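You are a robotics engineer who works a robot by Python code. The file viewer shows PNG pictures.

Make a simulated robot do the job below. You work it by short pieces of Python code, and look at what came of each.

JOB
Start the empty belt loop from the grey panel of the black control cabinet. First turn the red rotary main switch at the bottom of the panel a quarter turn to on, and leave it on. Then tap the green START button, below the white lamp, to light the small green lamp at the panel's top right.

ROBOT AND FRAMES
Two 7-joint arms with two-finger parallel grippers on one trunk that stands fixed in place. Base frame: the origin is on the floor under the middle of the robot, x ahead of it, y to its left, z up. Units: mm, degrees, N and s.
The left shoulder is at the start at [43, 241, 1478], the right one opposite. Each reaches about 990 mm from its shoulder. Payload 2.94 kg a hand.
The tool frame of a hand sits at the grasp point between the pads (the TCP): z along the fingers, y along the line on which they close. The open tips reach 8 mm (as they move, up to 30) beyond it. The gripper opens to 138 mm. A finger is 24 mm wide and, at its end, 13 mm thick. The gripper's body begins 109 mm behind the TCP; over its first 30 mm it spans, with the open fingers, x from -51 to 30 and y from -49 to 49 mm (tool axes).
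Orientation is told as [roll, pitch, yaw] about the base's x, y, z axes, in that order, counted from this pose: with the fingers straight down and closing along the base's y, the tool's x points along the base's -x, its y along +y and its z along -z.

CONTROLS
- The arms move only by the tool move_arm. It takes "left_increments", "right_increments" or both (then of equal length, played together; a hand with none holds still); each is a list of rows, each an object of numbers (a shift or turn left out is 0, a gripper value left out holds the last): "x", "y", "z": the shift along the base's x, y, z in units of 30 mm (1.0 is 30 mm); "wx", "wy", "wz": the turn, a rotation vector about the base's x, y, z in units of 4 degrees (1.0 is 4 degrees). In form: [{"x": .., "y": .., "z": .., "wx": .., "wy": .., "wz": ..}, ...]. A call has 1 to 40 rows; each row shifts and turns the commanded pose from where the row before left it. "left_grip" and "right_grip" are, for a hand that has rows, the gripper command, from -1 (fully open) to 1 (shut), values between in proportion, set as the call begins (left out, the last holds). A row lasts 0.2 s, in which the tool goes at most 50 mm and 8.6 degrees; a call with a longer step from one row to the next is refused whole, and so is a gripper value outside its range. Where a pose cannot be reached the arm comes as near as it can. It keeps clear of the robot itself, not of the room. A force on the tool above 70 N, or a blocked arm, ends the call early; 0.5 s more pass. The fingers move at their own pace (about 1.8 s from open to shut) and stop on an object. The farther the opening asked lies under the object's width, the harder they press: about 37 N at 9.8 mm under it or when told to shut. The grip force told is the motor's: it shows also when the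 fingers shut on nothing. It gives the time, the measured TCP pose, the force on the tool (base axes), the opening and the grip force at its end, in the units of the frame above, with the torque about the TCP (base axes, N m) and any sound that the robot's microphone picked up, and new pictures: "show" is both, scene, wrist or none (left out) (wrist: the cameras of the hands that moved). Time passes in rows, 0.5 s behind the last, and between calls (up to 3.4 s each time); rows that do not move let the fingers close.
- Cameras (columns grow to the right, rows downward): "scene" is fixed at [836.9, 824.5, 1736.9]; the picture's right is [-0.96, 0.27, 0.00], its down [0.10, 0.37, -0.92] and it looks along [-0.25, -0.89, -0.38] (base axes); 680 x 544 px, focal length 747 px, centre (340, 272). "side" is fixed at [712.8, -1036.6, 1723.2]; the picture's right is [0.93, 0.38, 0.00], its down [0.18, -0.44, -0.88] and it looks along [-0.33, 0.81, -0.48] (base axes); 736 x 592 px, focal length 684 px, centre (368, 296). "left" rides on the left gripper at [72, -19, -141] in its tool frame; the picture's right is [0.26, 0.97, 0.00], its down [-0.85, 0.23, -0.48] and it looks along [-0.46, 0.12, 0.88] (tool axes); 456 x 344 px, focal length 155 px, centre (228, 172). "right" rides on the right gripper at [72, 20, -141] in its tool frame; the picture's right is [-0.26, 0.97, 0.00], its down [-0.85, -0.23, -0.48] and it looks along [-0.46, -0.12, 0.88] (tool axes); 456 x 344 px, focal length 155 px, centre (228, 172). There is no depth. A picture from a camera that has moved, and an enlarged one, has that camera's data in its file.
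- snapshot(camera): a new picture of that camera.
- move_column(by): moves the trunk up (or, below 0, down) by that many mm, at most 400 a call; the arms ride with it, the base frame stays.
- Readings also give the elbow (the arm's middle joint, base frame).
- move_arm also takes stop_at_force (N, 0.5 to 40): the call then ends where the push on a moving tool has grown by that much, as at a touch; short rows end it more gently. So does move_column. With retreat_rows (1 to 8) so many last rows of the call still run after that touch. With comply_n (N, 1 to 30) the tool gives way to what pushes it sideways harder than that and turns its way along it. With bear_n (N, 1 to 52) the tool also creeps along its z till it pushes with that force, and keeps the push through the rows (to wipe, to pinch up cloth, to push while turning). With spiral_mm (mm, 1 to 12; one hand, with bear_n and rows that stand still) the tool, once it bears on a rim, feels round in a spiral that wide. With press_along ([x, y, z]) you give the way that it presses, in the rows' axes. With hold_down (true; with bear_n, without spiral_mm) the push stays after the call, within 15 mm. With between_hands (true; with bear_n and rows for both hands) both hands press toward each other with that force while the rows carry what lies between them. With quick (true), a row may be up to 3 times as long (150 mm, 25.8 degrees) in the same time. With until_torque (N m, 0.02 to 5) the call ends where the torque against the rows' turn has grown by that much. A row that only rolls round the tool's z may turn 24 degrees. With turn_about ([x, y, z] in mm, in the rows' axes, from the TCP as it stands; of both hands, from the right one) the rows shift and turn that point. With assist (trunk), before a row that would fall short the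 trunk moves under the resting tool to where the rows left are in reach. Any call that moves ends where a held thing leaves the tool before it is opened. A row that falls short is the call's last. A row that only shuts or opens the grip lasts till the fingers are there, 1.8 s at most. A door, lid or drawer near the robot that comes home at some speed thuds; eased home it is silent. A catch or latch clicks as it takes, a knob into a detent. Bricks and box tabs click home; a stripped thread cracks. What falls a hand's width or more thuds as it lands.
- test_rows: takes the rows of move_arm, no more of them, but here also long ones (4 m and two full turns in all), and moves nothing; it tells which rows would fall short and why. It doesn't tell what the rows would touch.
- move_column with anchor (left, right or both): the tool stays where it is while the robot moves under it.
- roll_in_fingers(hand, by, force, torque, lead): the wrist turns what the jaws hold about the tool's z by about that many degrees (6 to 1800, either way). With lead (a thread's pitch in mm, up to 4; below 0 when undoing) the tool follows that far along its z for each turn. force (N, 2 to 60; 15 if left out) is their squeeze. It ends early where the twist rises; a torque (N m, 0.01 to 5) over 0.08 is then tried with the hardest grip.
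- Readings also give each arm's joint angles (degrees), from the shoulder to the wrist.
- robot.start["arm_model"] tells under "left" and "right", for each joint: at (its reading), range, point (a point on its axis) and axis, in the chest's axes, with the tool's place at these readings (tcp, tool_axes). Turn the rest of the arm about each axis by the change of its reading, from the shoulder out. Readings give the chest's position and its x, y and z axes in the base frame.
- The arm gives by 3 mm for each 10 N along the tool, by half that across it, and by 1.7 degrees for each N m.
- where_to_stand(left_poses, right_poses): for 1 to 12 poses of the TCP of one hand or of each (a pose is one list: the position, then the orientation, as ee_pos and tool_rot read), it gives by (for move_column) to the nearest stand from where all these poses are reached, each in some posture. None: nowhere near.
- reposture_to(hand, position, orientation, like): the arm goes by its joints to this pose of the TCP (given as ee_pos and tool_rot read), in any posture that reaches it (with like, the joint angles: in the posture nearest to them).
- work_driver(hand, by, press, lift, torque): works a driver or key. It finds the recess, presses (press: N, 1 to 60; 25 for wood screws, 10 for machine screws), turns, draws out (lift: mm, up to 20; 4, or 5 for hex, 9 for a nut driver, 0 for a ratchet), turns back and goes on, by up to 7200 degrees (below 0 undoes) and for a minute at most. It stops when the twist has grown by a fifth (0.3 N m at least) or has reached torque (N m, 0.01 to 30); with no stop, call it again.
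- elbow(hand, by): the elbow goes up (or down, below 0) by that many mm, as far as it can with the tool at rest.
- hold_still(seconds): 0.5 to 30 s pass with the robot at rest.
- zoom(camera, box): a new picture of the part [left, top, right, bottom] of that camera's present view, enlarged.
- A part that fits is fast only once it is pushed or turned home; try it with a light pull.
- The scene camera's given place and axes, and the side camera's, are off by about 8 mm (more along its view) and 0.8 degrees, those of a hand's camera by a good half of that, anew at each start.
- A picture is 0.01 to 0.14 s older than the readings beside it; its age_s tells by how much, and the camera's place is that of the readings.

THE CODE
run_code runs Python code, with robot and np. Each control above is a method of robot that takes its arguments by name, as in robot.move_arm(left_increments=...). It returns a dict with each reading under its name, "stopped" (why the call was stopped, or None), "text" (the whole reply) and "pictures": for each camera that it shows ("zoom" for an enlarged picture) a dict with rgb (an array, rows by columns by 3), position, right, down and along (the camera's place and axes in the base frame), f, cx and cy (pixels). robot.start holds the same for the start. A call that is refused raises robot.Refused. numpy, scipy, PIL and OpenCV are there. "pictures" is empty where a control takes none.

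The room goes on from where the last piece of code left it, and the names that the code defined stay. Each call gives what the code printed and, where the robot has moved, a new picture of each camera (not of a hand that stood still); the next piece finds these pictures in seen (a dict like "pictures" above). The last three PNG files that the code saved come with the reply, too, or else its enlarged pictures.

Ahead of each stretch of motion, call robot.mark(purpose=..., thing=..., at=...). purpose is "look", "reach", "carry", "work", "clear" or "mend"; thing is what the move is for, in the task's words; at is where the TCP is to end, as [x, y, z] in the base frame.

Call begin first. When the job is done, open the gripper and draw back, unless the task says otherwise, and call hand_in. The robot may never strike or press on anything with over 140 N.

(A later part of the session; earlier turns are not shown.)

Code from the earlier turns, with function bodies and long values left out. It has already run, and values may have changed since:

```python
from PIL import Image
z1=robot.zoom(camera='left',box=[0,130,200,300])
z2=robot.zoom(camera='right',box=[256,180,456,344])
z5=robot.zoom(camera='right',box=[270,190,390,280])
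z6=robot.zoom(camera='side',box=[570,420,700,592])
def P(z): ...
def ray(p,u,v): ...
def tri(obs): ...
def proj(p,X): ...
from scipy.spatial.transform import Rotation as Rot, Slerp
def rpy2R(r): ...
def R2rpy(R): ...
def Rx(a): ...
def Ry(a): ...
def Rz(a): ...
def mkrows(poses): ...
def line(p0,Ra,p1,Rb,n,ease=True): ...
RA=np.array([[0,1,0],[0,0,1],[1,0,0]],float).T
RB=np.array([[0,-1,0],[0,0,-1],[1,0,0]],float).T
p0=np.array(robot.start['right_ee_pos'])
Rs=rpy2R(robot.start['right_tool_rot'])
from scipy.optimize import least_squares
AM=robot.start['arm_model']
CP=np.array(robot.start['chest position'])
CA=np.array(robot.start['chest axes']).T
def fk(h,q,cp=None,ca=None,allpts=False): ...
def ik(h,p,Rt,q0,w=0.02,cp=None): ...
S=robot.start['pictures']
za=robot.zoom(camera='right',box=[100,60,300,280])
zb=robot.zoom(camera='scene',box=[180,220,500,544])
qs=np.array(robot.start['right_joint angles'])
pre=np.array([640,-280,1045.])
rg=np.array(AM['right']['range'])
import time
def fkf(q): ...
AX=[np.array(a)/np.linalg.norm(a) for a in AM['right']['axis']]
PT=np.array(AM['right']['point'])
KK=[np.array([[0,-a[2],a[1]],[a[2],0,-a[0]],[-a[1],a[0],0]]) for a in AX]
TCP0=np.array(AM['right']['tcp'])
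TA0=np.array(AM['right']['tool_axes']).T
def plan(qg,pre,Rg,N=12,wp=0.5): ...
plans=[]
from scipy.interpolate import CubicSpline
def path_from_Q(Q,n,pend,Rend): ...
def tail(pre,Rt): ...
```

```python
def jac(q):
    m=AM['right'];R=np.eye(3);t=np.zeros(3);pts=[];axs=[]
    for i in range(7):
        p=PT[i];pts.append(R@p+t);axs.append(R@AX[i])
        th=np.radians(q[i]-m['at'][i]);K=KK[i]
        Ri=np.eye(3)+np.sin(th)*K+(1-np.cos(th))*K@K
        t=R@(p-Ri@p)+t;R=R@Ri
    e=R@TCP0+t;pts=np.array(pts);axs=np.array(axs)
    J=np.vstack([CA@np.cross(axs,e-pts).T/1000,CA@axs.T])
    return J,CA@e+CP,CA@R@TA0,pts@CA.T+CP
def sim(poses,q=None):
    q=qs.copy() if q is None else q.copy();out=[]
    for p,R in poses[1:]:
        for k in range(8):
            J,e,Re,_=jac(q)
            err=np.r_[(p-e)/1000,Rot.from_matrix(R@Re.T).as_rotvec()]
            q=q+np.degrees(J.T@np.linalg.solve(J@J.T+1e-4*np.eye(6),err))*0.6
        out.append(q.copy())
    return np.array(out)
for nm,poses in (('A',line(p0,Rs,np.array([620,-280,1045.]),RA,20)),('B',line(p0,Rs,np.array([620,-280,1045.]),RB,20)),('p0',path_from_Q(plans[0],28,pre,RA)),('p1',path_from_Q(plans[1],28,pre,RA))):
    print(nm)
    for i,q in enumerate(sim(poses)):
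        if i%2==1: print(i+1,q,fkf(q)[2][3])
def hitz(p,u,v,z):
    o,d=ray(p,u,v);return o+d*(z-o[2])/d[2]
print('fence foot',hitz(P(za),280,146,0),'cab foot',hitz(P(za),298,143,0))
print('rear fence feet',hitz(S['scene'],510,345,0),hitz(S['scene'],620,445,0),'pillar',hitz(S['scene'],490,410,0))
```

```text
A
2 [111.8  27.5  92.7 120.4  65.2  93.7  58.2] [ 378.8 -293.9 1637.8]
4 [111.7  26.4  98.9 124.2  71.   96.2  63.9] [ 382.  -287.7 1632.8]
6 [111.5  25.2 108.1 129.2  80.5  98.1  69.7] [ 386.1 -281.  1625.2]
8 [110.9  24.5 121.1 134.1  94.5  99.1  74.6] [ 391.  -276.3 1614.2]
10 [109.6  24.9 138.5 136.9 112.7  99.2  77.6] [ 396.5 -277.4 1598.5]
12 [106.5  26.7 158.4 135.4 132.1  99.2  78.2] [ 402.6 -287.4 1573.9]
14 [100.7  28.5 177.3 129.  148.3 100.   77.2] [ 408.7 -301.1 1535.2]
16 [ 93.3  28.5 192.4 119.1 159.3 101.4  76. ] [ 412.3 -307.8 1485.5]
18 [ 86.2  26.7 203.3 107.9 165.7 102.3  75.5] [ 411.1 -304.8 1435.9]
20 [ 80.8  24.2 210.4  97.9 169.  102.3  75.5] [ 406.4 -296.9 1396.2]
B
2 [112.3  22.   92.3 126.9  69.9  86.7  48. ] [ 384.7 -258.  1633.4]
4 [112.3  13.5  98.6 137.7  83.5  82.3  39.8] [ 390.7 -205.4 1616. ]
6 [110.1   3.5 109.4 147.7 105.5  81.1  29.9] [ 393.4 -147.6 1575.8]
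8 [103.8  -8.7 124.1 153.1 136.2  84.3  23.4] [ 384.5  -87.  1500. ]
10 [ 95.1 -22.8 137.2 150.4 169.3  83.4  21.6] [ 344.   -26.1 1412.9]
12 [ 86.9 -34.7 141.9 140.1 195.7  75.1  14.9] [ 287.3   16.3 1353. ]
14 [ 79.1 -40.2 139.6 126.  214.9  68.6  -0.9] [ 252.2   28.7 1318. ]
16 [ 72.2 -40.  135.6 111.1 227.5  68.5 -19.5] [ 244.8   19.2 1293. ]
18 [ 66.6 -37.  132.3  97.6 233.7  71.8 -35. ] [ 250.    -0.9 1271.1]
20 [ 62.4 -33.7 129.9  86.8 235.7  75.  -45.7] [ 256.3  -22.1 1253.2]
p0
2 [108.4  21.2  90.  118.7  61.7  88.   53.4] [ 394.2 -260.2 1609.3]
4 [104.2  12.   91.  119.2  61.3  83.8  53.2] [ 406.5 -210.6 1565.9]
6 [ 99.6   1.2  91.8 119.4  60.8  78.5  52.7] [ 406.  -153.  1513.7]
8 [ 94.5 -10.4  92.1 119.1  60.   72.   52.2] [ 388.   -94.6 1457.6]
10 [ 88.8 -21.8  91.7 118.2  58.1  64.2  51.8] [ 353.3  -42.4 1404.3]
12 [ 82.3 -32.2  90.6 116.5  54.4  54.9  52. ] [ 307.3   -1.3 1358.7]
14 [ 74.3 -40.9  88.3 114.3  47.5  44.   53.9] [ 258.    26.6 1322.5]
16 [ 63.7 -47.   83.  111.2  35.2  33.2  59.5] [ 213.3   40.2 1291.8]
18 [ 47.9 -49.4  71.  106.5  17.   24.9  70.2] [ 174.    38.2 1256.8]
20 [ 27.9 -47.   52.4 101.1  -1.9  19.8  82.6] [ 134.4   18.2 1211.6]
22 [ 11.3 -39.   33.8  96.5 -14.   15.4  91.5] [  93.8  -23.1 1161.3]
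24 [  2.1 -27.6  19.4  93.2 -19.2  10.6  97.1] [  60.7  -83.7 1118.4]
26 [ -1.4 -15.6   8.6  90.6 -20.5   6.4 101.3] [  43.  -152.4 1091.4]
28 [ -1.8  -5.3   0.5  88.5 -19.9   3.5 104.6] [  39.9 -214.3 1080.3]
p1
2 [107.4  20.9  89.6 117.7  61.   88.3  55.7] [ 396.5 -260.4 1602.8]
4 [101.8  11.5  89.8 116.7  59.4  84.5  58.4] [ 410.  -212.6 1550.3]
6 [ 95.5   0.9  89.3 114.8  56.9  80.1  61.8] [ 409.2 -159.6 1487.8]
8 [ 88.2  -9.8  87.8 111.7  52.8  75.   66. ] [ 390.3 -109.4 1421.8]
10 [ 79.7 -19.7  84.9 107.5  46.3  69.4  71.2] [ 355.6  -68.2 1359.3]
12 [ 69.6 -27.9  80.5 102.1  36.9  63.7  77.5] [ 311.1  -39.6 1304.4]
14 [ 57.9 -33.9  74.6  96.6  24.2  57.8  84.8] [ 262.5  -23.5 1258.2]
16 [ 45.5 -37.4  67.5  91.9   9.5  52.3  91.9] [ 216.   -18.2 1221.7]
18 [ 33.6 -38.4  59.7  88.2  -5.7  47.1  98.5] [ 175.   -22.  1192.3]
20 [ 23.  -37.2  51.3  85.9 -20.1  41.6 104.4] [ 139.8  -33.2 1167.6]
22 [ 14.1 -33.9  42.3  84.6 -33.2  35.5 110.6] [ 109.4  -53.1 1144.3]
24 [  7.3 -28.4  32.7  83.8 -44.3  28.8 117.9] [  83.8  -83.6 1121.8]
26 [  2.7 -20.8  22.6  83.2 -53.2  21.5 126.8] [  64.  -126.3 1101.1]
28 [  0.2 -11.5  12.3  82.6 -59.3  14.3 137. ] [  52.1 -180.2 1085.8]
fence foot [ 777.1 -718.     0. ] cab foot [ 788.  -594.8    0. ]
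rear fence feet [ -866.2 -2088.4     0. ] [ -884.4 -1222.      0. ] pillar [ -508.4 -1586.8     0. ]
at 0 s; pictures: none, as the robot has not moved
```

```python
def plan2(Qi,pre,Rg,wp=0.5,wn=8):
    N=len(Qi)-1
    def f(x):
        Q=np.vstack([qs,x.reshape(N,7)])
        F=[fkf(q) for q in Q]
        Pp=np.array([a[0] for a in F]);Rr=np.array([a[1] for a in F]);E=np.array([a[2][3] for a in F])
        nn=[]
        for a,b in zip(Q[:-1],Q[1:]):
            n=np.linalg.svd(jac((a+b)/2)[0])[2][-1]; nn.append(n*(n@(b-a)))
        clear=np.maximum(0,320-np.hypot(E[:,0],E[:,1]))
        r=[np.diff(Q,axis=0).ravel(),wp*np.diff(Pp,axis=0).ravel(),1.0*np.diff(Pp,2,axis=0).ravel(),np.diff(Q,2,axis=0).ravel(),60*np.diff(Rr,axis=0).ravel(),
           10*(Pp[-1]-pre),2000*(Rr[-1]-Rg).ravel(),wn*np.ravel(nn),clear,np.maximum(0,Pp[:,0]-650)*2]
        return np.concatenate(r)
    lo=np.tile(rg[:,0]+12,N);hi=np.tile(rg[:,1]-12,N)
    r=least_squares(f,np.clip(Qi[1:].ravel(),lo+.1,hi-.1),bounds=(lo,hi),max_nfev=25)
    return np.vstack([qs,r.x.reshape(N,7)]),r.cost
plans2=[]
for Qi in plans:
    t0=time.time();Q,c=plan2(Qi,pre,RA);plans2.append(Q);print(c,time.time()-t0)
    for q in Q:
        p,R,pts=fkf(q);print(q,p,'z',R[:,2]*100,'el',pts[3],'wr',pts[5])
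```

```text
17948.20609032042 9.13510274887085
[111.8  28.2  88.8 118.3  62.   91.2  53.5] [ 246.3 -630.5 1406.2] z [  -0.1   -0.  -100. ] el [ 376.8 -297.5 1640.8] wr [ 246.6 -630.5 1663.2]
[103.2  13.6  90.6 121.4  74.5  77.2  51.5] [ 308.6 -659.5 1391.2] z [-11.3 -35.5 -92.8] el [ 408.1 -222.9 1562.7] wr [ 337.7 -568.3 1629.7]
[ 92.9   1.7  91.6 122.4  87.4  62.1  47.4] [ 369.9 -685.6 1375.4] z [-13.6 -66.1 -73.8] el [ 411.4 -169.4 1471.4] wr [ 405.  -515.8 1565.2]
[ 80.7  -6.8  90.8 120.9 101.   46.5  40.3] [ 429.3 -705.7 1358.3] z [ -6.8 -87.2 -48.4] el [ 392.4 -142.3 1379.2] wr [ 446.8 -481.6 1482.7]
[ 66.5 -11.   86.6 116.7 115.1  32.5  30.2] [ 484.9 -716.2 1339.1] z [  6.7 -97.2 -22.6] el [ 357.3 -142.2 1291.6] wr [ 467.8 -466.4 1397.2]
[ 49.8 -11.   76.4 111.1 128.6  22.9  18.9] [ 534.5 -712.  1316.8] z [ 24.1 -97.1  -1.2] el [ 304.6 -166.9 1209.2] wr [ 472.7 -462.6 1320. ]
[ 33.   -7.3  61.9 106.4 138.6  17.5  10. ] [ 574.9 -688.2 1289.9] z [ 43.  -89.3  13.3] el [ 236.  -208.3 1143.8] wr [ 464.5 -458.7 1255.8]
[ 18.1  -0.1  46.1 103.8 145.2  14.5   3.4] [ 604.8 -646.2 1257.9] z [ 62.1 -75.5  21. ] el [ 160.4 -262.6 1103.9] wr [ 445.2 -452.1 1204. ]
[  8.4   5.7  33.5 103.4 146.7  12.4  -2.1] [ 623.2 -587.4 1220.5] z [ 76.6 -60.4  22. ] el [ 103.5 -300.1 1090.7] wr [ 426.3 -432.1 1164. ]
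[  2.3   9.5  22.8 103.8 145.2  11.   -7.8] [ 633.5 -517.6 1179.3] z [ 87.  -45.4  19.2] el [  64.9 -321.8 1088.1] wr [ 410.  -400.9 1129.9]
[ -1.5  13.   12.6 103.9 142.3  10.5 -14.1] [ 638.7 -441.4 1135.8] z [ 94.3 -30.1  14.2] el [  40.6 -339.  1090. ] wr [ 396.3 -364.  1099.3]
[ -2.8  16.2   2.2 103.  139.1  11.  -20.8] [ 640.4 -361.6 1090.8] z [ 98.6 -14.8   7.5] el [  32.1 -354.3 1093.8] wr [ 387.  -323.5 1071.4]
[ -1.5  19.1  -8.4 100.7 136.2  12.3 -28. ] [ 640.  -280.2 1045.1] z [100.  -0.   0.] el [  40.6 -366.7 1098. ] wr [ 383.  -280.1 1045. ]
21132.66787827269 7.685159683227539
[111.8  28.2  88.8 118.3  62.   91.2  53.5] [ 246.3 -630.5 1406.2] z [  -0.1   -0.  -100. ] el [ 376.8 -297.5 1640.8] wr [ 246.6 -630.5 1663.2]
[100.3  13.3  87.8 113.7  62.3  83.4  60.7] [ 303.1 -642.2 1393.7] z [-30.9 -26.7 -91.3] el [ 411.9 -226.5 1544.5] wr [ 382.6 -573.6 1628.3]
[ 88.5   1.6  84.  108.   60.   74.9  67.9] [ 359.5 -651.5 1379. ] z [-49.3 -54.8 -67.6] el [ 411.6 -176.7 1446.6] wr [ 486.2 -510.6 1552.6]
[ 76.1  -6.4  77.9 101.3  54.6  66.4  75.5] [ 414.4 -656.2 1361.4] z [-52.6 -77.8 -34.4] el [ 388.2 -150.5 1357.2] wr [ 549.5 -456.3 1449.8]
[ 62.7 -10.6  69.6  94.2  46.4  59.2  83.9] [ 466.7 -654.5 1340.7] z [-41.4 -91.    1.2] el [ 351.4 -146.6 1279. ] wr [ 573.1 -420.6 1337.6]
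[ 49.  -11.   59.1  86.8  36.5  54.2  92.5] [ 514.6 -644.4 1316.7] z [-19.5 -92.3  33.2] el [ 305.9 -162.8 1211.9] wr [ 564.8 -407.2 1231.5]
[ 35.7  -8.1  47.1  80.5  26.6  50.8 100.5] [ 556.5 -623.8 1288.9] z [  9.  -81.9  56.7] el [ 253.4 -194.4 1157.8] wr [ 533.3 -413.4 1143.2]
[ 23.8  -2.2  34.6  75.6  17.3  48.6 107.4] [ 590.5 -591.8 1257. ] z [ 38.9 -61.   69. ] el [ 197.5 -238.9 1119.7] wr [ 490.5 -435.  1079.7]
[ 14.1   3.6  23.4  75.2   9.   43.6 111.9] [ 614.4 -546.9 1220.4] z [ 65.2 -36.5  66.5] el [ 142.9 -278.7 1098.8] wr [ 446.9 -453.2 1049.4]
[  7.1   7.4  14.5  78.2   2.   35.9 113.7] [ 629.3 -490.7 1179.7] z [ 82.8 -16.2  53.6] el [  98.6 -302.3 1090. ] wr [ 416.3 -449.1 1041.9]
[  2.2   9.5   6.6  82.3  -4.5  26.8 113.6] [ 637.4 -426.3 1136.2] z [93.2 -1.  36.3] el [  66.1 -312.9 1086.6] wr [ 398.  -423.8 1042.9]
[ -0.8   8.7   0.   86.  -10.8  16.1 111.2] [ 640.6 -356.  1091.2] z [98.1  7.8 18. ] el [  46.1 -304.7 1083.4] wr [ 388.6 -376.1 1045.1]
[ -1.9  -4.4  -0.1  88.9 -18.2   3.1 103.9] [ 640.2 -281.2 1045.3] z [100.    0.7  -0.1] el [  39.4 -219.8 1079.8] wr [ 383.2 -282.9 1045.7]
at 0 s; pictures: none, as the robot has not moved
```

```python
pre=np.array([625,-280,1045.])
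Q=plans2[0]
cs=CubicSpline(np.linspace(0,1,len(Q)),Q)
# resample by normalised step size
ts=np.linspace(0,1,400);F=[fkf(cs(t)) for t in ts]
dl=[max(np.linalg.norm(b[0]-a[0])/45,np.degrees(Rot.from_matrix(b[1]@a[1].T).magnitude())/7.5) for a,b in zip(F[:-1],F[1:])]
L=np.r_[0,np.cumsum(dl)];print(L[-1])
def pose_at(l):
    t=np.interp(l,L,ts);p,R,_=fkf(cs(t))
    return (p+(1-t)*(p0-F[0][0])+t*(pre-F[-1][0]),Rot.from_matrix(R).as_matrix())
steps=np.r_[0.35,0.7,np.ones(int(L[-1])),0.7,0.35];ls=np.r_[0,np.cumsum(steps)]/steps.sum()*L[-1]
poses=[pose_at(l) for l in ls];poses[0]=(p0,Rs);poses[-1]=(pre,RA)
for i,(p,R) in enumerate(poses): print(i,p,R[:,2]*100)
r=robot.test_rows(right_increments=mkrows(poses+tail(pre,RA)));print(r['text'])
print(sim(poses+tail(pre,RA))[-11:])
```

```text
32.570142273169154
0 [ 246.6 -631.8 1406. ] [   0.    0. -100.]
1 [ 252.9 -634.8 1404.5] [ -1.6  -3.7 -99.9]
2 [ 265.4 -640.8 1401.5] [ -4.4 -11.1 -99.3]
3 [ 283.3 -649.3 1397.2] [ -7.8 -21.6 -97.3]
4 [ 301.1 -657.6 1392.7] [-10.5 -31.8 -94.2]
5 [ 318.8 -665.8 1388.2] [-12.5 -41.7 -90. ]
6 [ 336.5 -673.6 1383.6] [-13.7 -51.  -84.9]
7 [ 354.1 -681.1 1378.9] [-14.  -59.8 -78.9]
8 [ 371.7 -688.2 1374.2] [-13.5 -67.8 -72.3]
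9 [ 389.1 -694.8 1369.2] [-12.2 -75.  -65. ]
10 [ 406.4 -700.8 1364.1] [-10.1 -81.3 -57.3]
11 [ 423.7 -706.1 1358.8] [ -7.2 -86.7 -49.4]
12 [ 440.9 -710.5 1353.1] [ -3.7 -91.  -41.3]
13 [ 457.9 -714.  1347.2] [  0.4 -94.3 -33.2]
14 [ 474.6 -716.4 1341.1] [  5.  -96.6 -25.2]
15 [ 491.  -717.6 1334.7] [ 10.1 -97.9 -17.5]
16 [ 506.9 -717.1 1327.8] [ 15.7 -98.2 -10.3]
17 [ 522.3 -714.5 1320.1] [ 21.5 -97.6  -3.8]
18 [ 536.9 -709.4 1311.6] [ 27.7 -96.1   2.2]
19 [ 550.7 -702.  1302.5] [ 34.1 -93.7   7.4]
20 [ 563.3 -692.6 1293.2] [ 40.6 -90.6  11.8]
21 [ 574.5 -681.7 1284. ] [ 47.1 -86.8  15.6]
22 [ 584.4 -668.7 1274. ] [ 53.6 -82.4  18.5]
23 [ 593.3 -652.9 1262.3] [ 59.9 -77.4  20.5]
24 [ 601.  -634.1 1249.1] [ 65.9 -72.   21.6]
25 [ 607.7 -612.1 1235. ] [ 71.6 -66.3  22.1]
26 [ 613.4 -587.  1220. ] [ 76.7 -60.2  22. ]
27 [ 617.9 -559.  1203.3] [ 81.5 -54.   21.1]
28 [ 621.4 -528.5 1185.4] [ 85.7 -47.6  19.8]
29 [ 623.9 -496.3 1166.9] [ 89.4 -41.   18. ]
30 [ 625.6 -462.8 1147.8] [ 92.6 -34.3  15.7]
31 [ 626.5 -428.2 1128.1] [ 95.2 -27.5  13.1]
32 [ 626.8 -392.5 1108. ] [ 97.3 -20.6  10.2]
33 [ 626.6 -356.  1087.6] [ 98.8 -13.8   7. ]
34 [ 626.  -319.  1066.9] [99.7 -7.   3.7]
35 [ 625.3 -293.  1052.3] [100.   -2.3   1.3]
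36 [ 625. -280. 1045.] [100.   0.   0.]
Traceback (most recent call last):
  File "code11", line 15, in <module>
    r=robot.test_rows(right_increments=mkrows(poses+tail(pre,RA)));print(r['text'])
Refused: the rows must be a list of 1 to 40 entries
at 0 s; pictures: none, as the robot has not moved
```

```python
r=robot.test_rows(right_increments=mkrows(poses[::2]+tail(pre,RA)));print(r['text'])
r=robot.test_rows(right_increments=mkrows(poses));print(r['text'])
print(sim(poses+tail(pre,RA))[-11:])
```

```text
every row is in reach
every row is in reach
[[ -3.8  18.6  -7.6 102.6 137.8  11.6 -30.3]
 [  5.8  17.4  -6.9  91.6 136.8  10.  -29.2]
 [ 15.6  14.4  -3.5  78.3 133.    5.7 -27.7]
 [ 15.6  13.2  -0.5  76.7 143.1   2.6 -17.2]
 [ 15.7  12.8   1.2  74.7 153.8   0.2  -6.2]
 [ 15.9  12.9   1.8  72.4 164.7  -1.9   5.4]
 [ 16.2  13.4   1.5  70.1 175.5  -3.9  17.6]
 [  6.8  13.5   0.5  82.1 177.3  -1.2  16.1]
 [  9.7  13.3   0.5  89.8 179.    9.3  14.2]
 [ 16.4  12.2   1.5  96.6 180.1  22.8  11.9]
 [ 22.9  11.1   2.6  99.1 180.   31.7  10.5]]
at 0 s; pictures: scene, side
```

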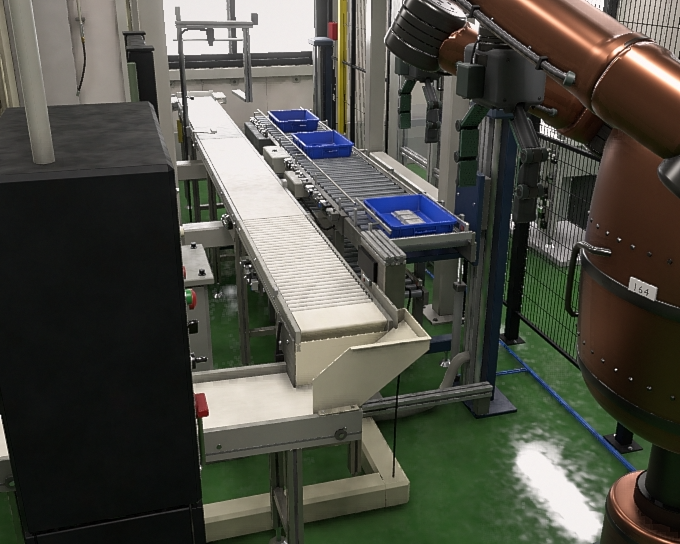

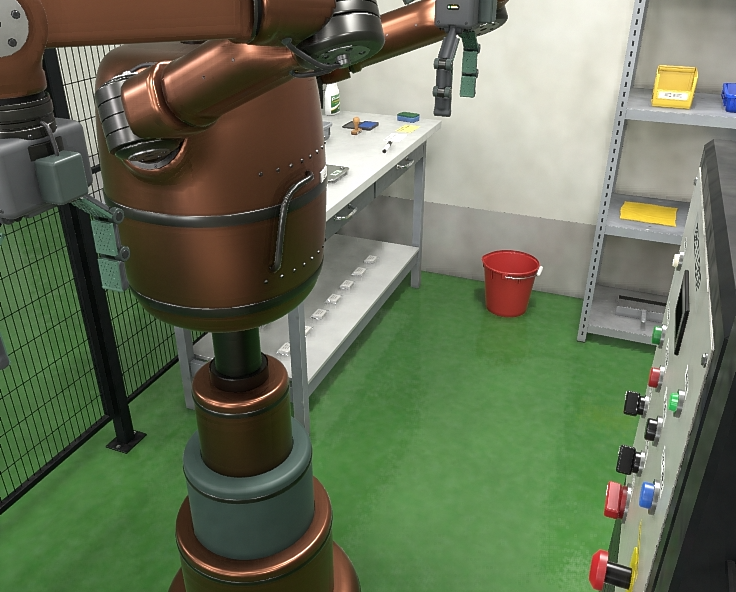

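```python
robot.mark(purpose='reach',thing='red rotary main switch',at=pre.tolist())
r1=robot.move_arm(right_increments=mkrows(poses),right_grip=0.35,show='both')
print(r1['text'])
```

```text
time: 8.0
left_ee_pos: [428.1, 60.1, 1478.0]
left_tool_rot: [0.0, 0.0, 0.1]
left_contact_force: [0.2, -0.5, -0.1]
left_moment: [0.01, 0.02, -0.01]
left_gripper_width: 138.1
left_finger_force: 0.2
left_joint angles: [99.3, 46.6, -54.6, 93.1, -71.2, 112.4, -106.0]
left_elbow: [373.3, 374.1, 1594.8]
right_ee_pos: [625.1, -279.5, 1045.6]
right_tool_rot: [90.0, -0.1, -90.1]
right_contact_force: [0.5, 0.9, 0.2]
right_moment: [0.01, 0.01, -0.04]
right_gripper_width: 44.6
right_finger_force: 0.1
right_joint angles: [-3.4, 20.2, -10.1, 103.4, 133.0, 14.4, -24.5]
right_elbow: [25.2, -373.6, 1098.7]
right joints allow a turn about the tool's z of: [230.0, -240.0]
trunk travel left (down, up): [-625.0, 109.0]
chest position: [1.0, 0.6, 1453.5]
chest axes: [[1.0, 0.0, -0.0029], [0.0, 1.0, 0.0001], [0.0029, -0.0001, 1.0]]
at 8 s; pictures: scene, right, side
```

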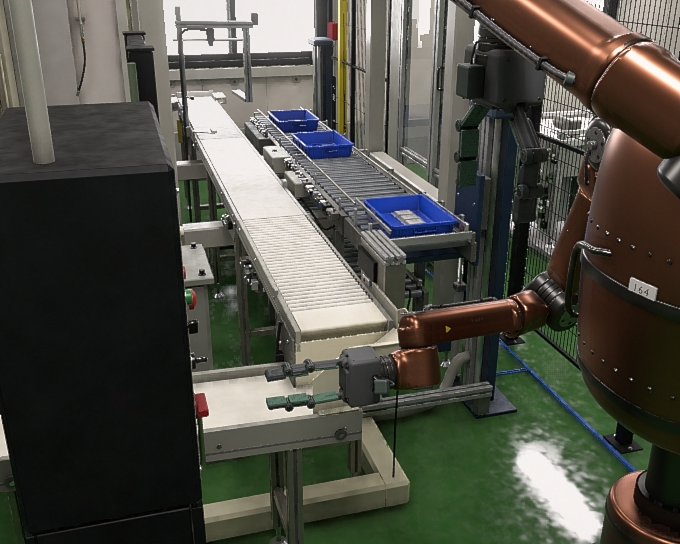

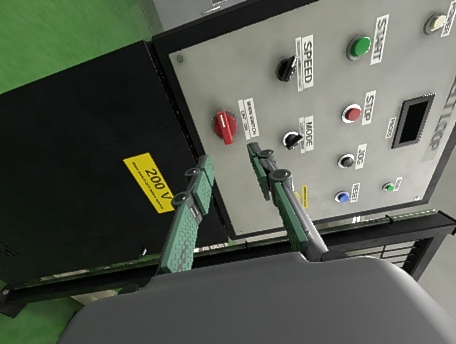

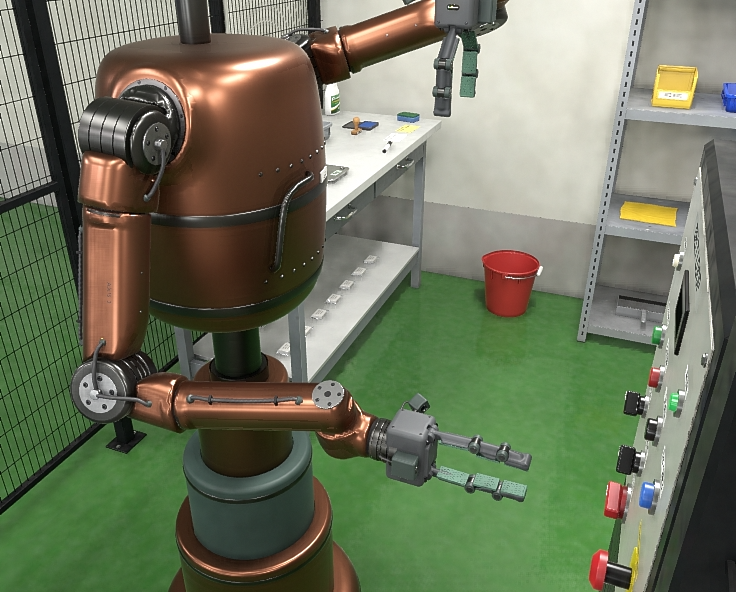

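```python
h1=robot.zoom(camera='right',box=[190,85,290,160])
h2=robot.zoom(camera='right',box=[300,0,456,118])
h3=robot.zoom(camera='right',box=[270,95,440,225])
h4=robot.zoom(camera='right',box=[160,110,300,215])
s1=robot.zoom(camera='side',box=[480,420,660,565])
c1=robot.zoom(camera='scene',box=[180,330,330,450])
def save(name,z,rot=0,scale=1):
    im=Image.fromarray(np.asarray(P(z)['rgb']).astype(np.uint8))
    if scale!=1: im=im.resize((im.width*scale,im.height*scale),Image.LANCZOS)
    im.rotate(rot,expand=True).save(name)
save('h1.png',h1,0,2);save('h2.png',h2,0,2);save('h3.png',h3,0,2)
```

```text
at 8 s; pictures: h1.png, h2.png, h3.png
```

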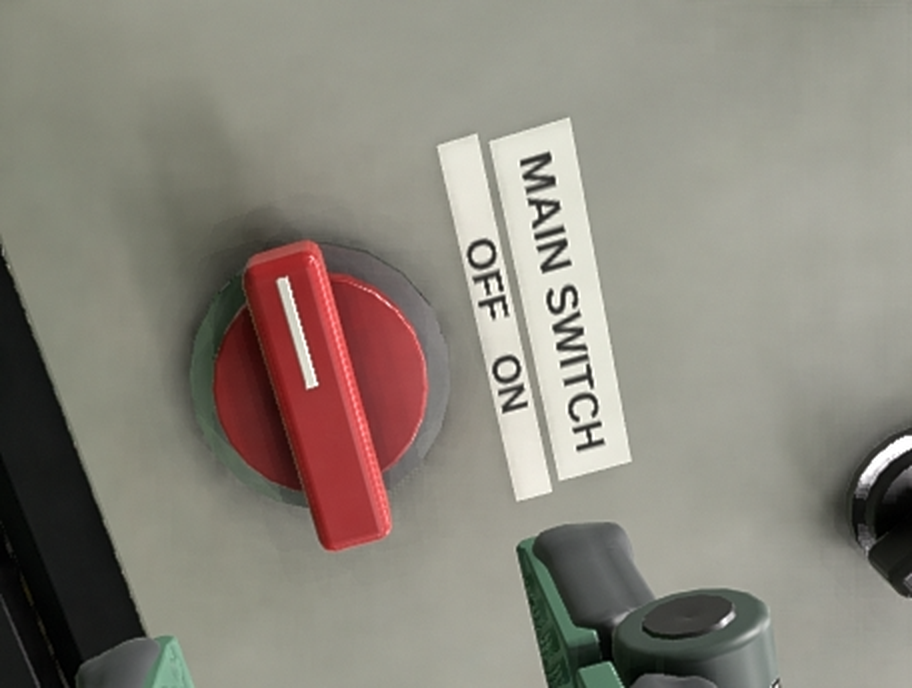

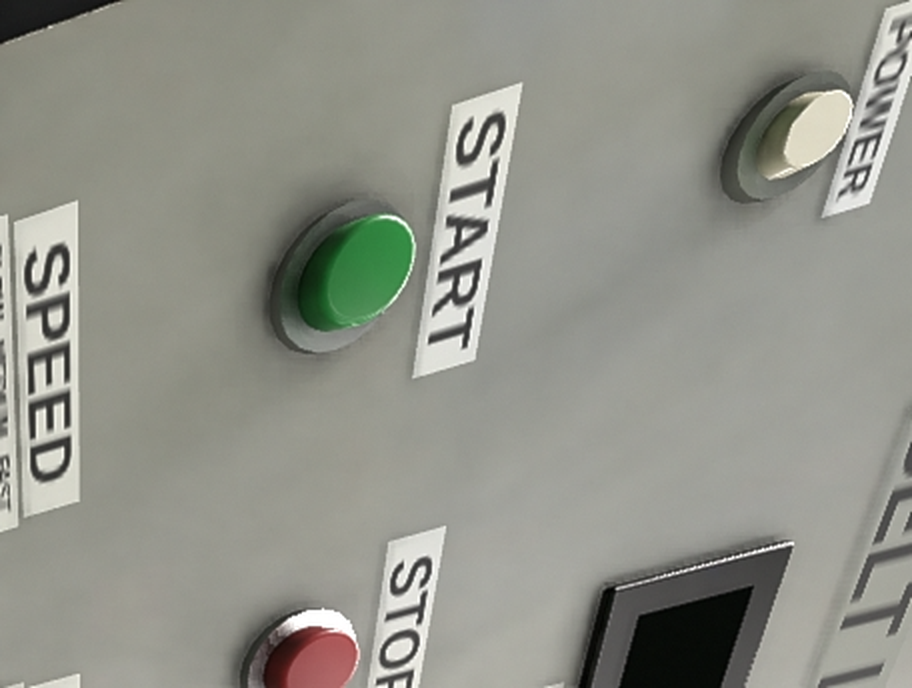

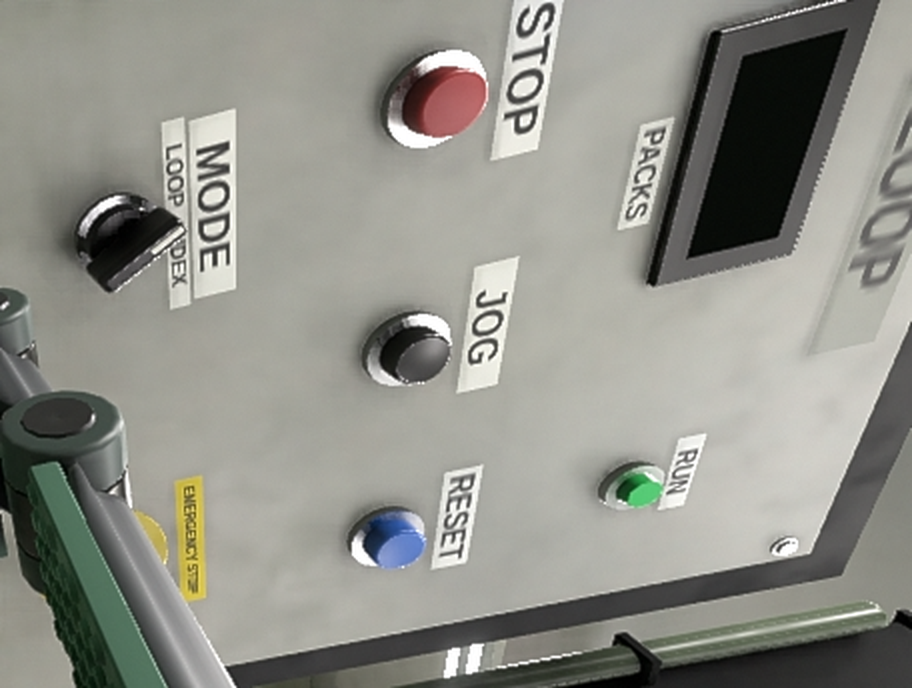

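```python
save('h4.png',h4,0,2);save('s1.png',s1);save('c1.png',c1)
print({a:b for a,b in P(h1).items() if a!='rgb'})
```

```text
{'position': array([ 484.4, -206.5, 1064.2]), 'right': array([-0. , -0.3,  1. ]), 'down': array([-0.5, -0.8, -0.2]), 'along': array([ 0.9, -0.5, -0.1]), 'f': 705.2, 'cx': 173.3, 'cy': 397.7, 'age_s': 0.029}
at 8 s; pictures: h4.png, s1.png, c1.png
```

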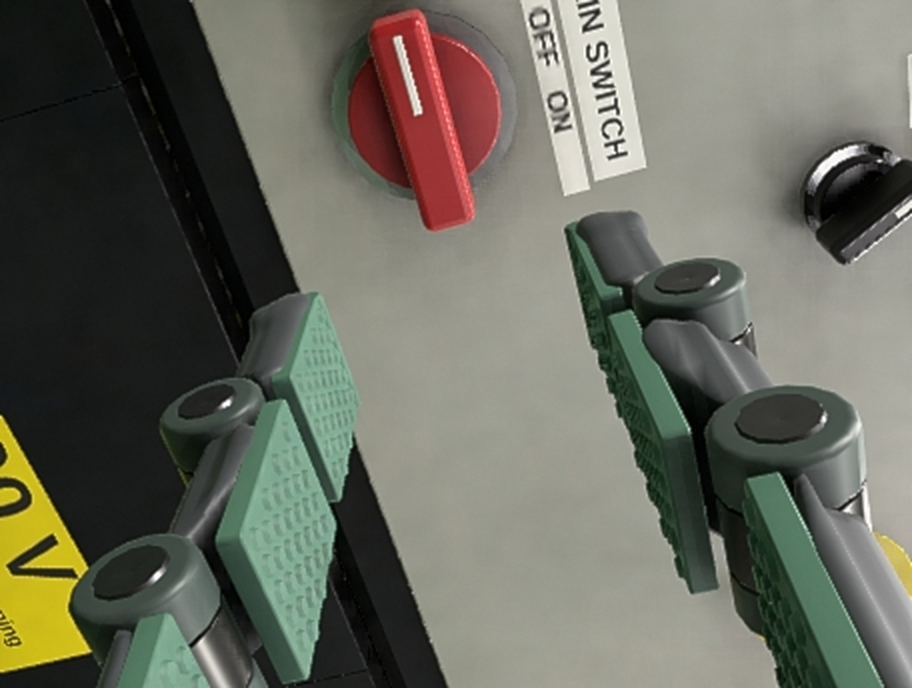

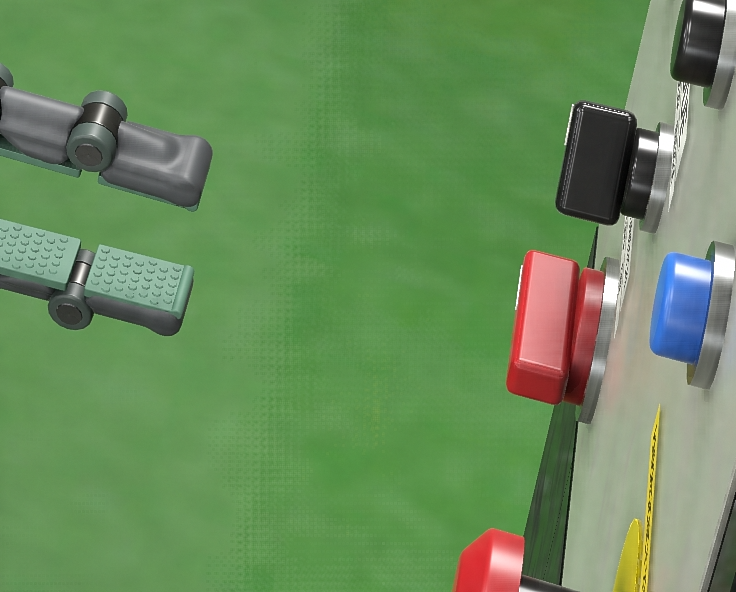

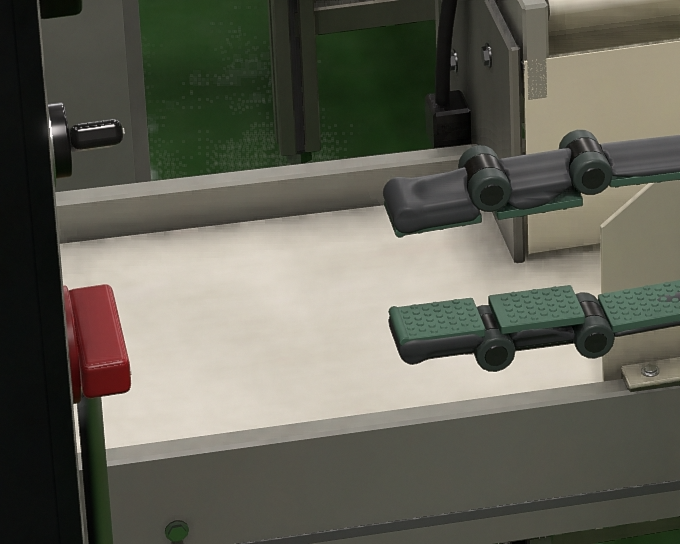

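```python
s2=robot.zoom(camera='side',box=[610,240,736,420])
s3=robot.zoom(camera='side',box=[600,385,700,470])
c2=robot.zoom(camera='scene',box=[160,225,250,345])
```

```text
at 8 s; pictures: 027_zoom.png, 028_zoom.png, 029_zoom.png
```

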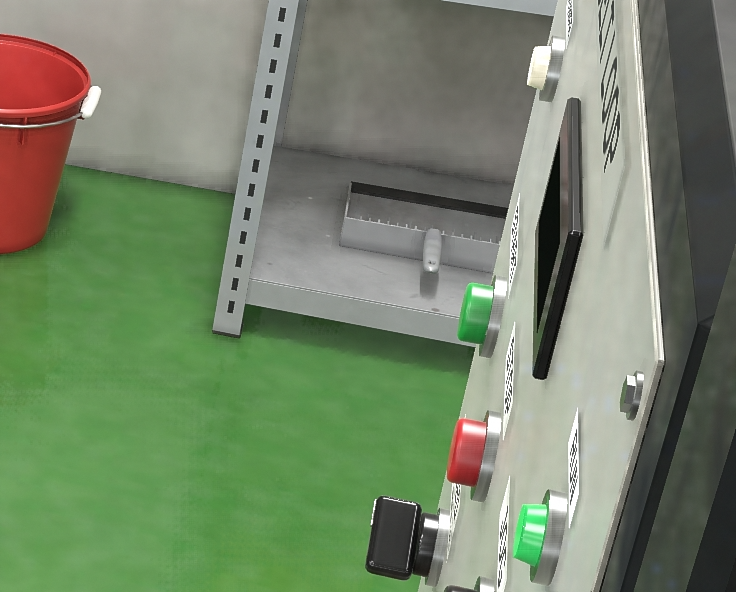

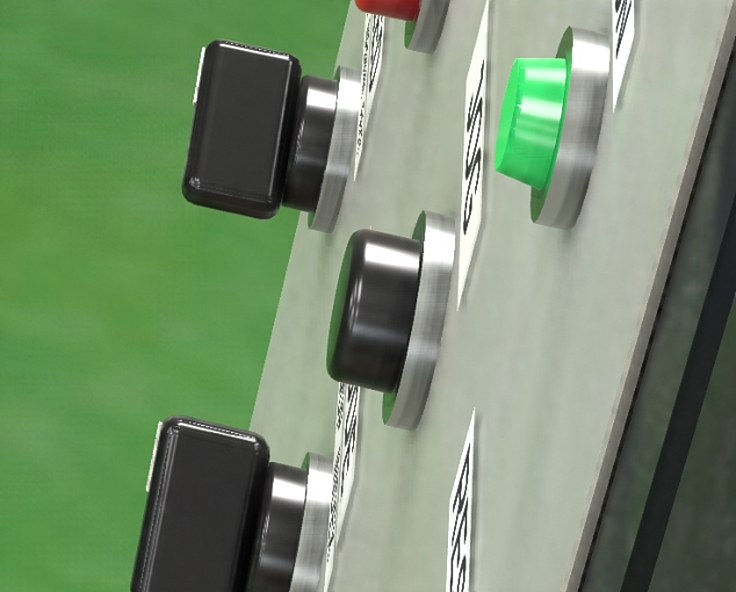

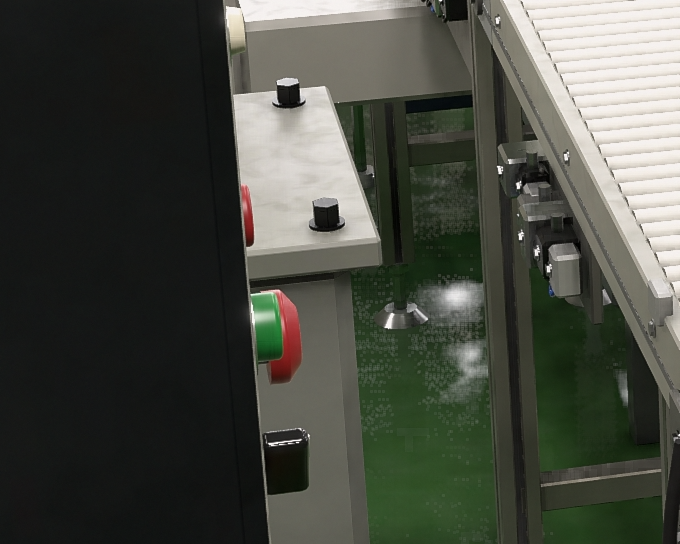

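```python
Rh1=rpy2R(r1['right_tool_rot']);ph1=np.array(r1['right_ee_pos'])
# obs: (point, camera name, picture, u, v, sigma in that picture's px)
obs=[]
def O(pt,cam,z,u,v,s=2,sc=1): obs.append((pt,cam,P(z),u/sc,v/sc,s))
O('start','right',h2,370,265,1.5,2);O('start','right',z2,352,171,1.5);O('start','side',s2,464,312,2);O('start','scene',c2,279,326,3)
O('white','right',h2,818,129,1.5,2);O('white','left',z1,175,239,1.5);O('white','right',z2,442,261,1.5);O('white','side',s2,531,66,2);O('white','scene',c2,242,30,3)
O('stop','right',h3,452,101,1.5,2);O('stop','side',s2,453,451,2)
O('jog','right',h3,422,358,1.5,2);O('jog','left',z1,83,147,1.5);O('jog','side',s3,342,304,3)
O('reset','right',h3,400,545,1.5,2);O('reset','left',z1,7,132,2);O('reset','side',s1,658,303,2)
O('run','right',h3,645,490,1.5,2);O('run','side',s3,508,116,3)
O('estop','left',z1,107,78,1.5);O('estop','right',z5,101,181,2);O('estop','side',z6,241,514,4);O('estop','scene',c2,297,336,4)
O('sw','right',h1,316,396,1.5,2);O('sw','side',s1,516,320,3);O('sw','scene',c1,120,339,4)
O('mk0','right',h1,282,279,1,2);O('mk0','side',s1,521,265,2)
O('mk1','right',h1,312,387,1,2);O('mk1','side',s1,517,310,2);O('mk1','right',z5,267,76,2)
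# lower pad tip corners: +y side, -y side
O('tipL+','right',h4,319,294,2,2);O('tipL+','side',s1,193,266,2);O('tipL+','scene',c1,400,341,3)
O('tipL-','right',h4,361,402,2,2);O('tipL-','side',s1,183,316,2);O('tipL-','scene',c1,390,308,3)
O('tipU+','right',h4,566,228,2,2);O('tipU+','scene',c1,399,236,3)
O('tipU-','side',s1,196,210,3)
def fixed(name,tz,w):
    sy=-1 if 'L' in name else 1; sx=1 if name[-1]=='+' else -1
    return ph1+Rh1@np.array([sx*w,sy*22.3,tz])
names=sorted({o[0] for o in obs if not o[0].startswith('tip')})
cams=['scene','side','left','right']
def corr(p,c):
    A=np.array([p['right'],p['down'],p['along']]).T
    A2=A@Rot.from_rotvec(np.radians(c[3:])).as_matrix()
    q=dict(p);q['position']=np.array(p['position'])+A@c[:3];q['right'],q['down'],q['along']=A2.T
    return q
def BA(obs,names,extra=None):
    X0=np.array([tri([(o[2],o[3],o[4]) for o in obs if o[0]==n])[0] for n in names])
    def un(x): return dict(zip(cams,x[:24].reshape(4,6))),x[24],x[25],dict(zip(names,x[26:].reshape(-1,3)))
    def f(x):
        C,tz,w,X=un(x);r=[]
        for n,c,p,u,v,s in obs:
            Xp=fixed(n,tz,w) if n.startswith('tip') else X[n]
            a=proj(corr(p,C[c]),Xp);r+=[(a[0]-u)/s,(a[1]-v)/s]
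        for c in cams:
            k=1 if c in('scene','side') else .55
            r+=list(C[c]/np.array([6,6,10,.6,.6,.6])/k)
        r+=[(tz-15)/10,(w-11.5)/1]
        return np.array(r)
    r=least_squares(f,np.r_[np.zeros(24),10,11,X0.ravel()])
    cov=np.linalg.inv(r.jac.T@r.jac)
    return un(r.x),r,np.sqrt(np.diag(cov))
(C,tz,w,X),res,sd=BA(obs,names)
np.set_printoptions(precision=2)
print(C,tz,w,sd[24])
for i,n in enumerate(names): print(n,X[n],sd[26+3*i:29+3*i])
for i,o in enumerate(obs): print(o[0],o[1],res.fun[2*i:2*i+2],end='; ')
```

```text
{'scene': array([ 1.2 ,  3.03, -3.67, -0.27,  0.01, -0.32]), 'side': array([ 7.93, -4.31,  7.84,  0.1 , -0.  ,  0.12]), 'left': array([-2.01, -3.  , -1.23,  0.2 , -0.17,  0.24]), 'right': array([-2.46,  1.06, -1.29, -0.43,  0.18,  0.33])} 25.74924177748876 11.648052928989593 1.928845126217608
estop [ 746.47 -488.01 1138.99] [1.78 1.58 1.36]
jog [ 771.71 -406.62 1269.04] [1.56 1.56 1.31]
mk0 [ 754.97 -244.56 1040.76] [2.03 0.68 0.61]
mk1 [ 755.86 -265.1  1040.44] [1.97 0.64 0.6 ]
reset [ 771.77 -503.98 1267.64] [1.59 1.87 1.49]
run [ 775.97 -503.39 1372.8 ] [1.61 2.66 2.05]
start [ 771.16 -208.53 1268.91] [1.71 1.16 1.14]
stop [ 771.45 -307.27 1268.3 ] [1.67 1.43 1.33]
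sw [ 756.51 -267.53 1040.38] [2.04 0.74 0.69]
white [ 775.12 -208.79 1373.35] [1.7  1.29 1.37]
start right [-0.21  0.43]; start right [0.75 0.3 ]; start side [-0.29 -0.39]; start scene [-0.13  0.4 ]; white right [ 0.13 -0.34]; white left [-0.45 -0.58]; white right [-0.01 -0.03]; white side [0.48 0.52]; white scene [ 0.17 -0.28]; stop right [ 0.06 -0.04]; stop side [0.01 0.06]; jog right [0.4  0.02]; jog left [0.31 0.15]; jog side [0.03 0.15]; reset right [-0.92  0.94]; reset left [-0.18  0.21]; reset side [ 0.09 -0.42]; run right [ 0.08 -0.07]; run side [0.   0.04]; estop left [-0.05 -0.26]; estop right [ 0.03 -0.6 ]; estop side [ 0.22 -0.08]; estop scene [-0.21 -0.34]; sw right [-0.35  0.97]; sw side [ 0.83 -1.71]; sw scene [0.07 0.64]; mk0 right [ 0.28 -0.4 ]; mk0 side [-0.36  0.86]; mk1 right [-0.12  0.1 ]; mk1 side [ 0.09 -0.38]; mk1 right [-0.45  0.21]; tipL+ right [ 0.54 -0.69]; tipL+ side [0.48 1.05]; tipL+ scene [ 0.46 -0.68]; tipL- right [-0.12 -0.24]; tipL- side [-1.   -1.24]; tipL- scene [ 0.07 -0.31]; tipU+ right [-0.33 -0.1 ]; tipU+ scene [-0.44  0.69]; tipU- side [-0.22  1.5 ];
at 8 s; pictures: none, as the robot has not moved
```

```python
def hitx(p,u,v,x):
    o,d=ray(p,u,v);return o+d*(x-o[0])/d[0]
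H1=corr(P(h1),C['right']);S1=corr(P(s1),C['side'])
def hity(p,u,v,y):
    o,d=ray(p,u,v);return o+d*(y-o[1])/d[1]
print('handle back',hity(S1,571,330,-267.5),'disc top',hity(S1,577,333,-267.5),'bezel',hity(S1,597,338,-267.5),hity(S1,606,340,-267.5))
print('disc',hitx(H1,321/2,382/2,776),'bezel',hitx(H1,320/2,374/2,784))
for u,v in ((247,258),(318,240),(325,550),(390,535)): print(hitx(H1,u/2,v/2,758))
for u,v in ((490,141),(570,118),(558,481),(632,461)): print('label',hitx(H1,u/2,v/2,788))
g=np.array([741.5,-267.5,1040.4])
ps=line(ph1,Rh1,g,RA,6)
tl=line(g,RA,g,Rx(90)@RA,12,False)[1:]
print(robot.test_rows(right_increments=mkrows(ps+tl))['text'])
```

```text
handle back [ 773.28 -267.5  1039.83] disc top [ 775.27 -267.5  1039.23] bezel [ 781.54 -267.5  1039.36] [ 784.33 -267.5  1039.53]
disc [ 776.   -268.95 1040.97] bezel [ 784.   -269.02 1040.65]
[ 758.   -239.88 1035.2 ]
[ 758.   -240.33 1048.66]
[ 758.   -297.69 1033.9 ]
[ 758.   -298.12 1047.45]
label [ 788.   -235.37 1084.89]
label [ 788.   -235.5  1100.88]
label [ 788.   -305.99 1084.69]
label [ 788.   -305.9  1101.19]
every row is in reach
at 8 s; pictures: scene, side
```

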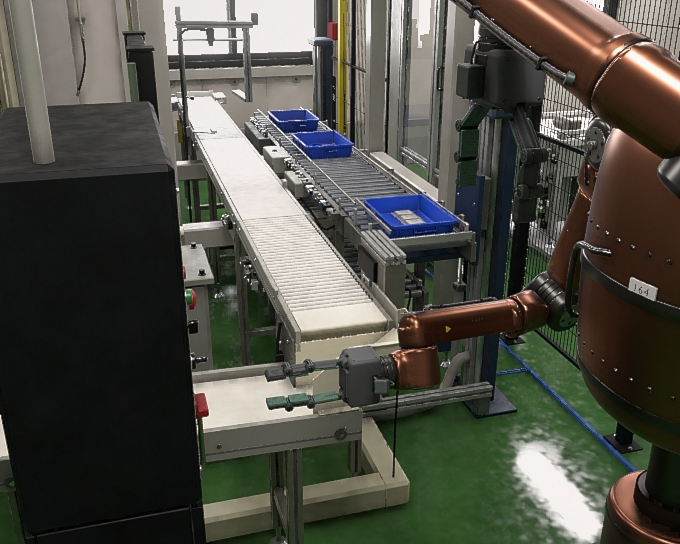

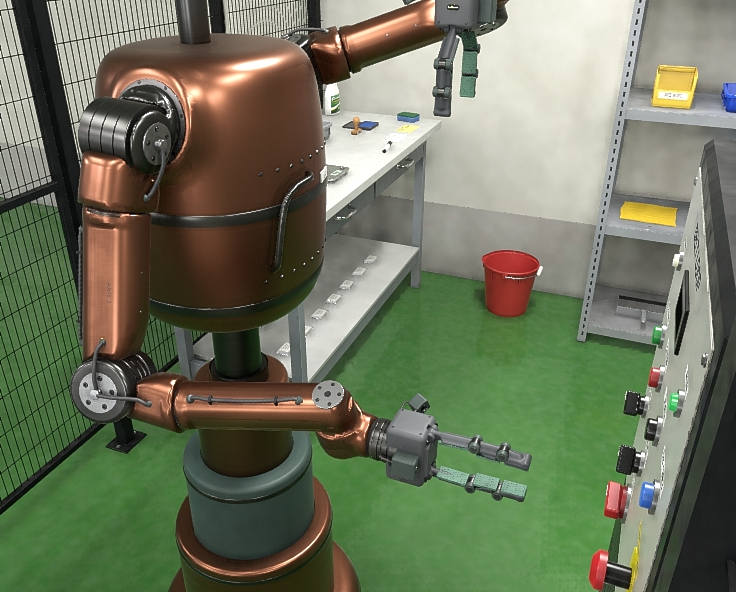

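```python
g=np.array([741.5,-269,1040.8])
ps=line(ph1,RA,g,RA,7)
robot.mark(purpose='reach',thing='red rotary main switch',at=g.tolist())
r2=robot.move_arm(right_increments=mkrows(ps),right_grip=0.5,show='both')
print(r2['text'])
h5=robot.zoom(camera='right',box=[170,110,290,200])
s5=robot.zoom(camera='side',box=[550,450,660,540])
c5=robot.zoom(camera='scene',box=[175,360,275,440])
save('h5.png',h5,0,2);save('s5.png',s5);save('c5.png',c5)
```

```text
time: 9.9
left_ee_pos: [428.1, 60.2, 1478.0]
left_tool_rot: [0.0, 0.0, 0.1]
left_contact_force: [0.5, -0.1, 0.1]
left_moment: [0.0, 0.04, -0.02]
left_gripper_width: 138.1
left_finger_force: 0.0
left_joint angles: [99.2, 46.6, -54.6, 93.2, -71.2, 112.3, -106.0]
left_elbow: [372.0, 376.6, 1593.6]
right_ee_pos: [741.5, -268.1, 1039.5]
right_tool_rot: [89.9, -0.2, -90.0]
right_contact_force: [0.2, -0.5, -0.1]
right_moment: [-0.02, 0.0, 0.03]
right_gripper_width: 34.5
right_finger_force: 0.0
right_joint angles: [13.1, 15.4, -7.5, 83.2, 128.3, 10.0, -21.8]
right_elbow: [141.6, -335.8, 1110.2]
right joints allow a turn about the tool's z of: [230.0, -240.0]
trunk travel left (down, up): [-625.0, 109.0]
chest position: [1.0, 0.7, 1454.2]
chest axes: [[1.0, 0.0, -0.0029], [0.0, 1.0, 0.0001], [0.0029, -0.0001, 1.0]]
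at 10 s; pictures: scene, right, side, h5.png, s5.png, c5.png
```

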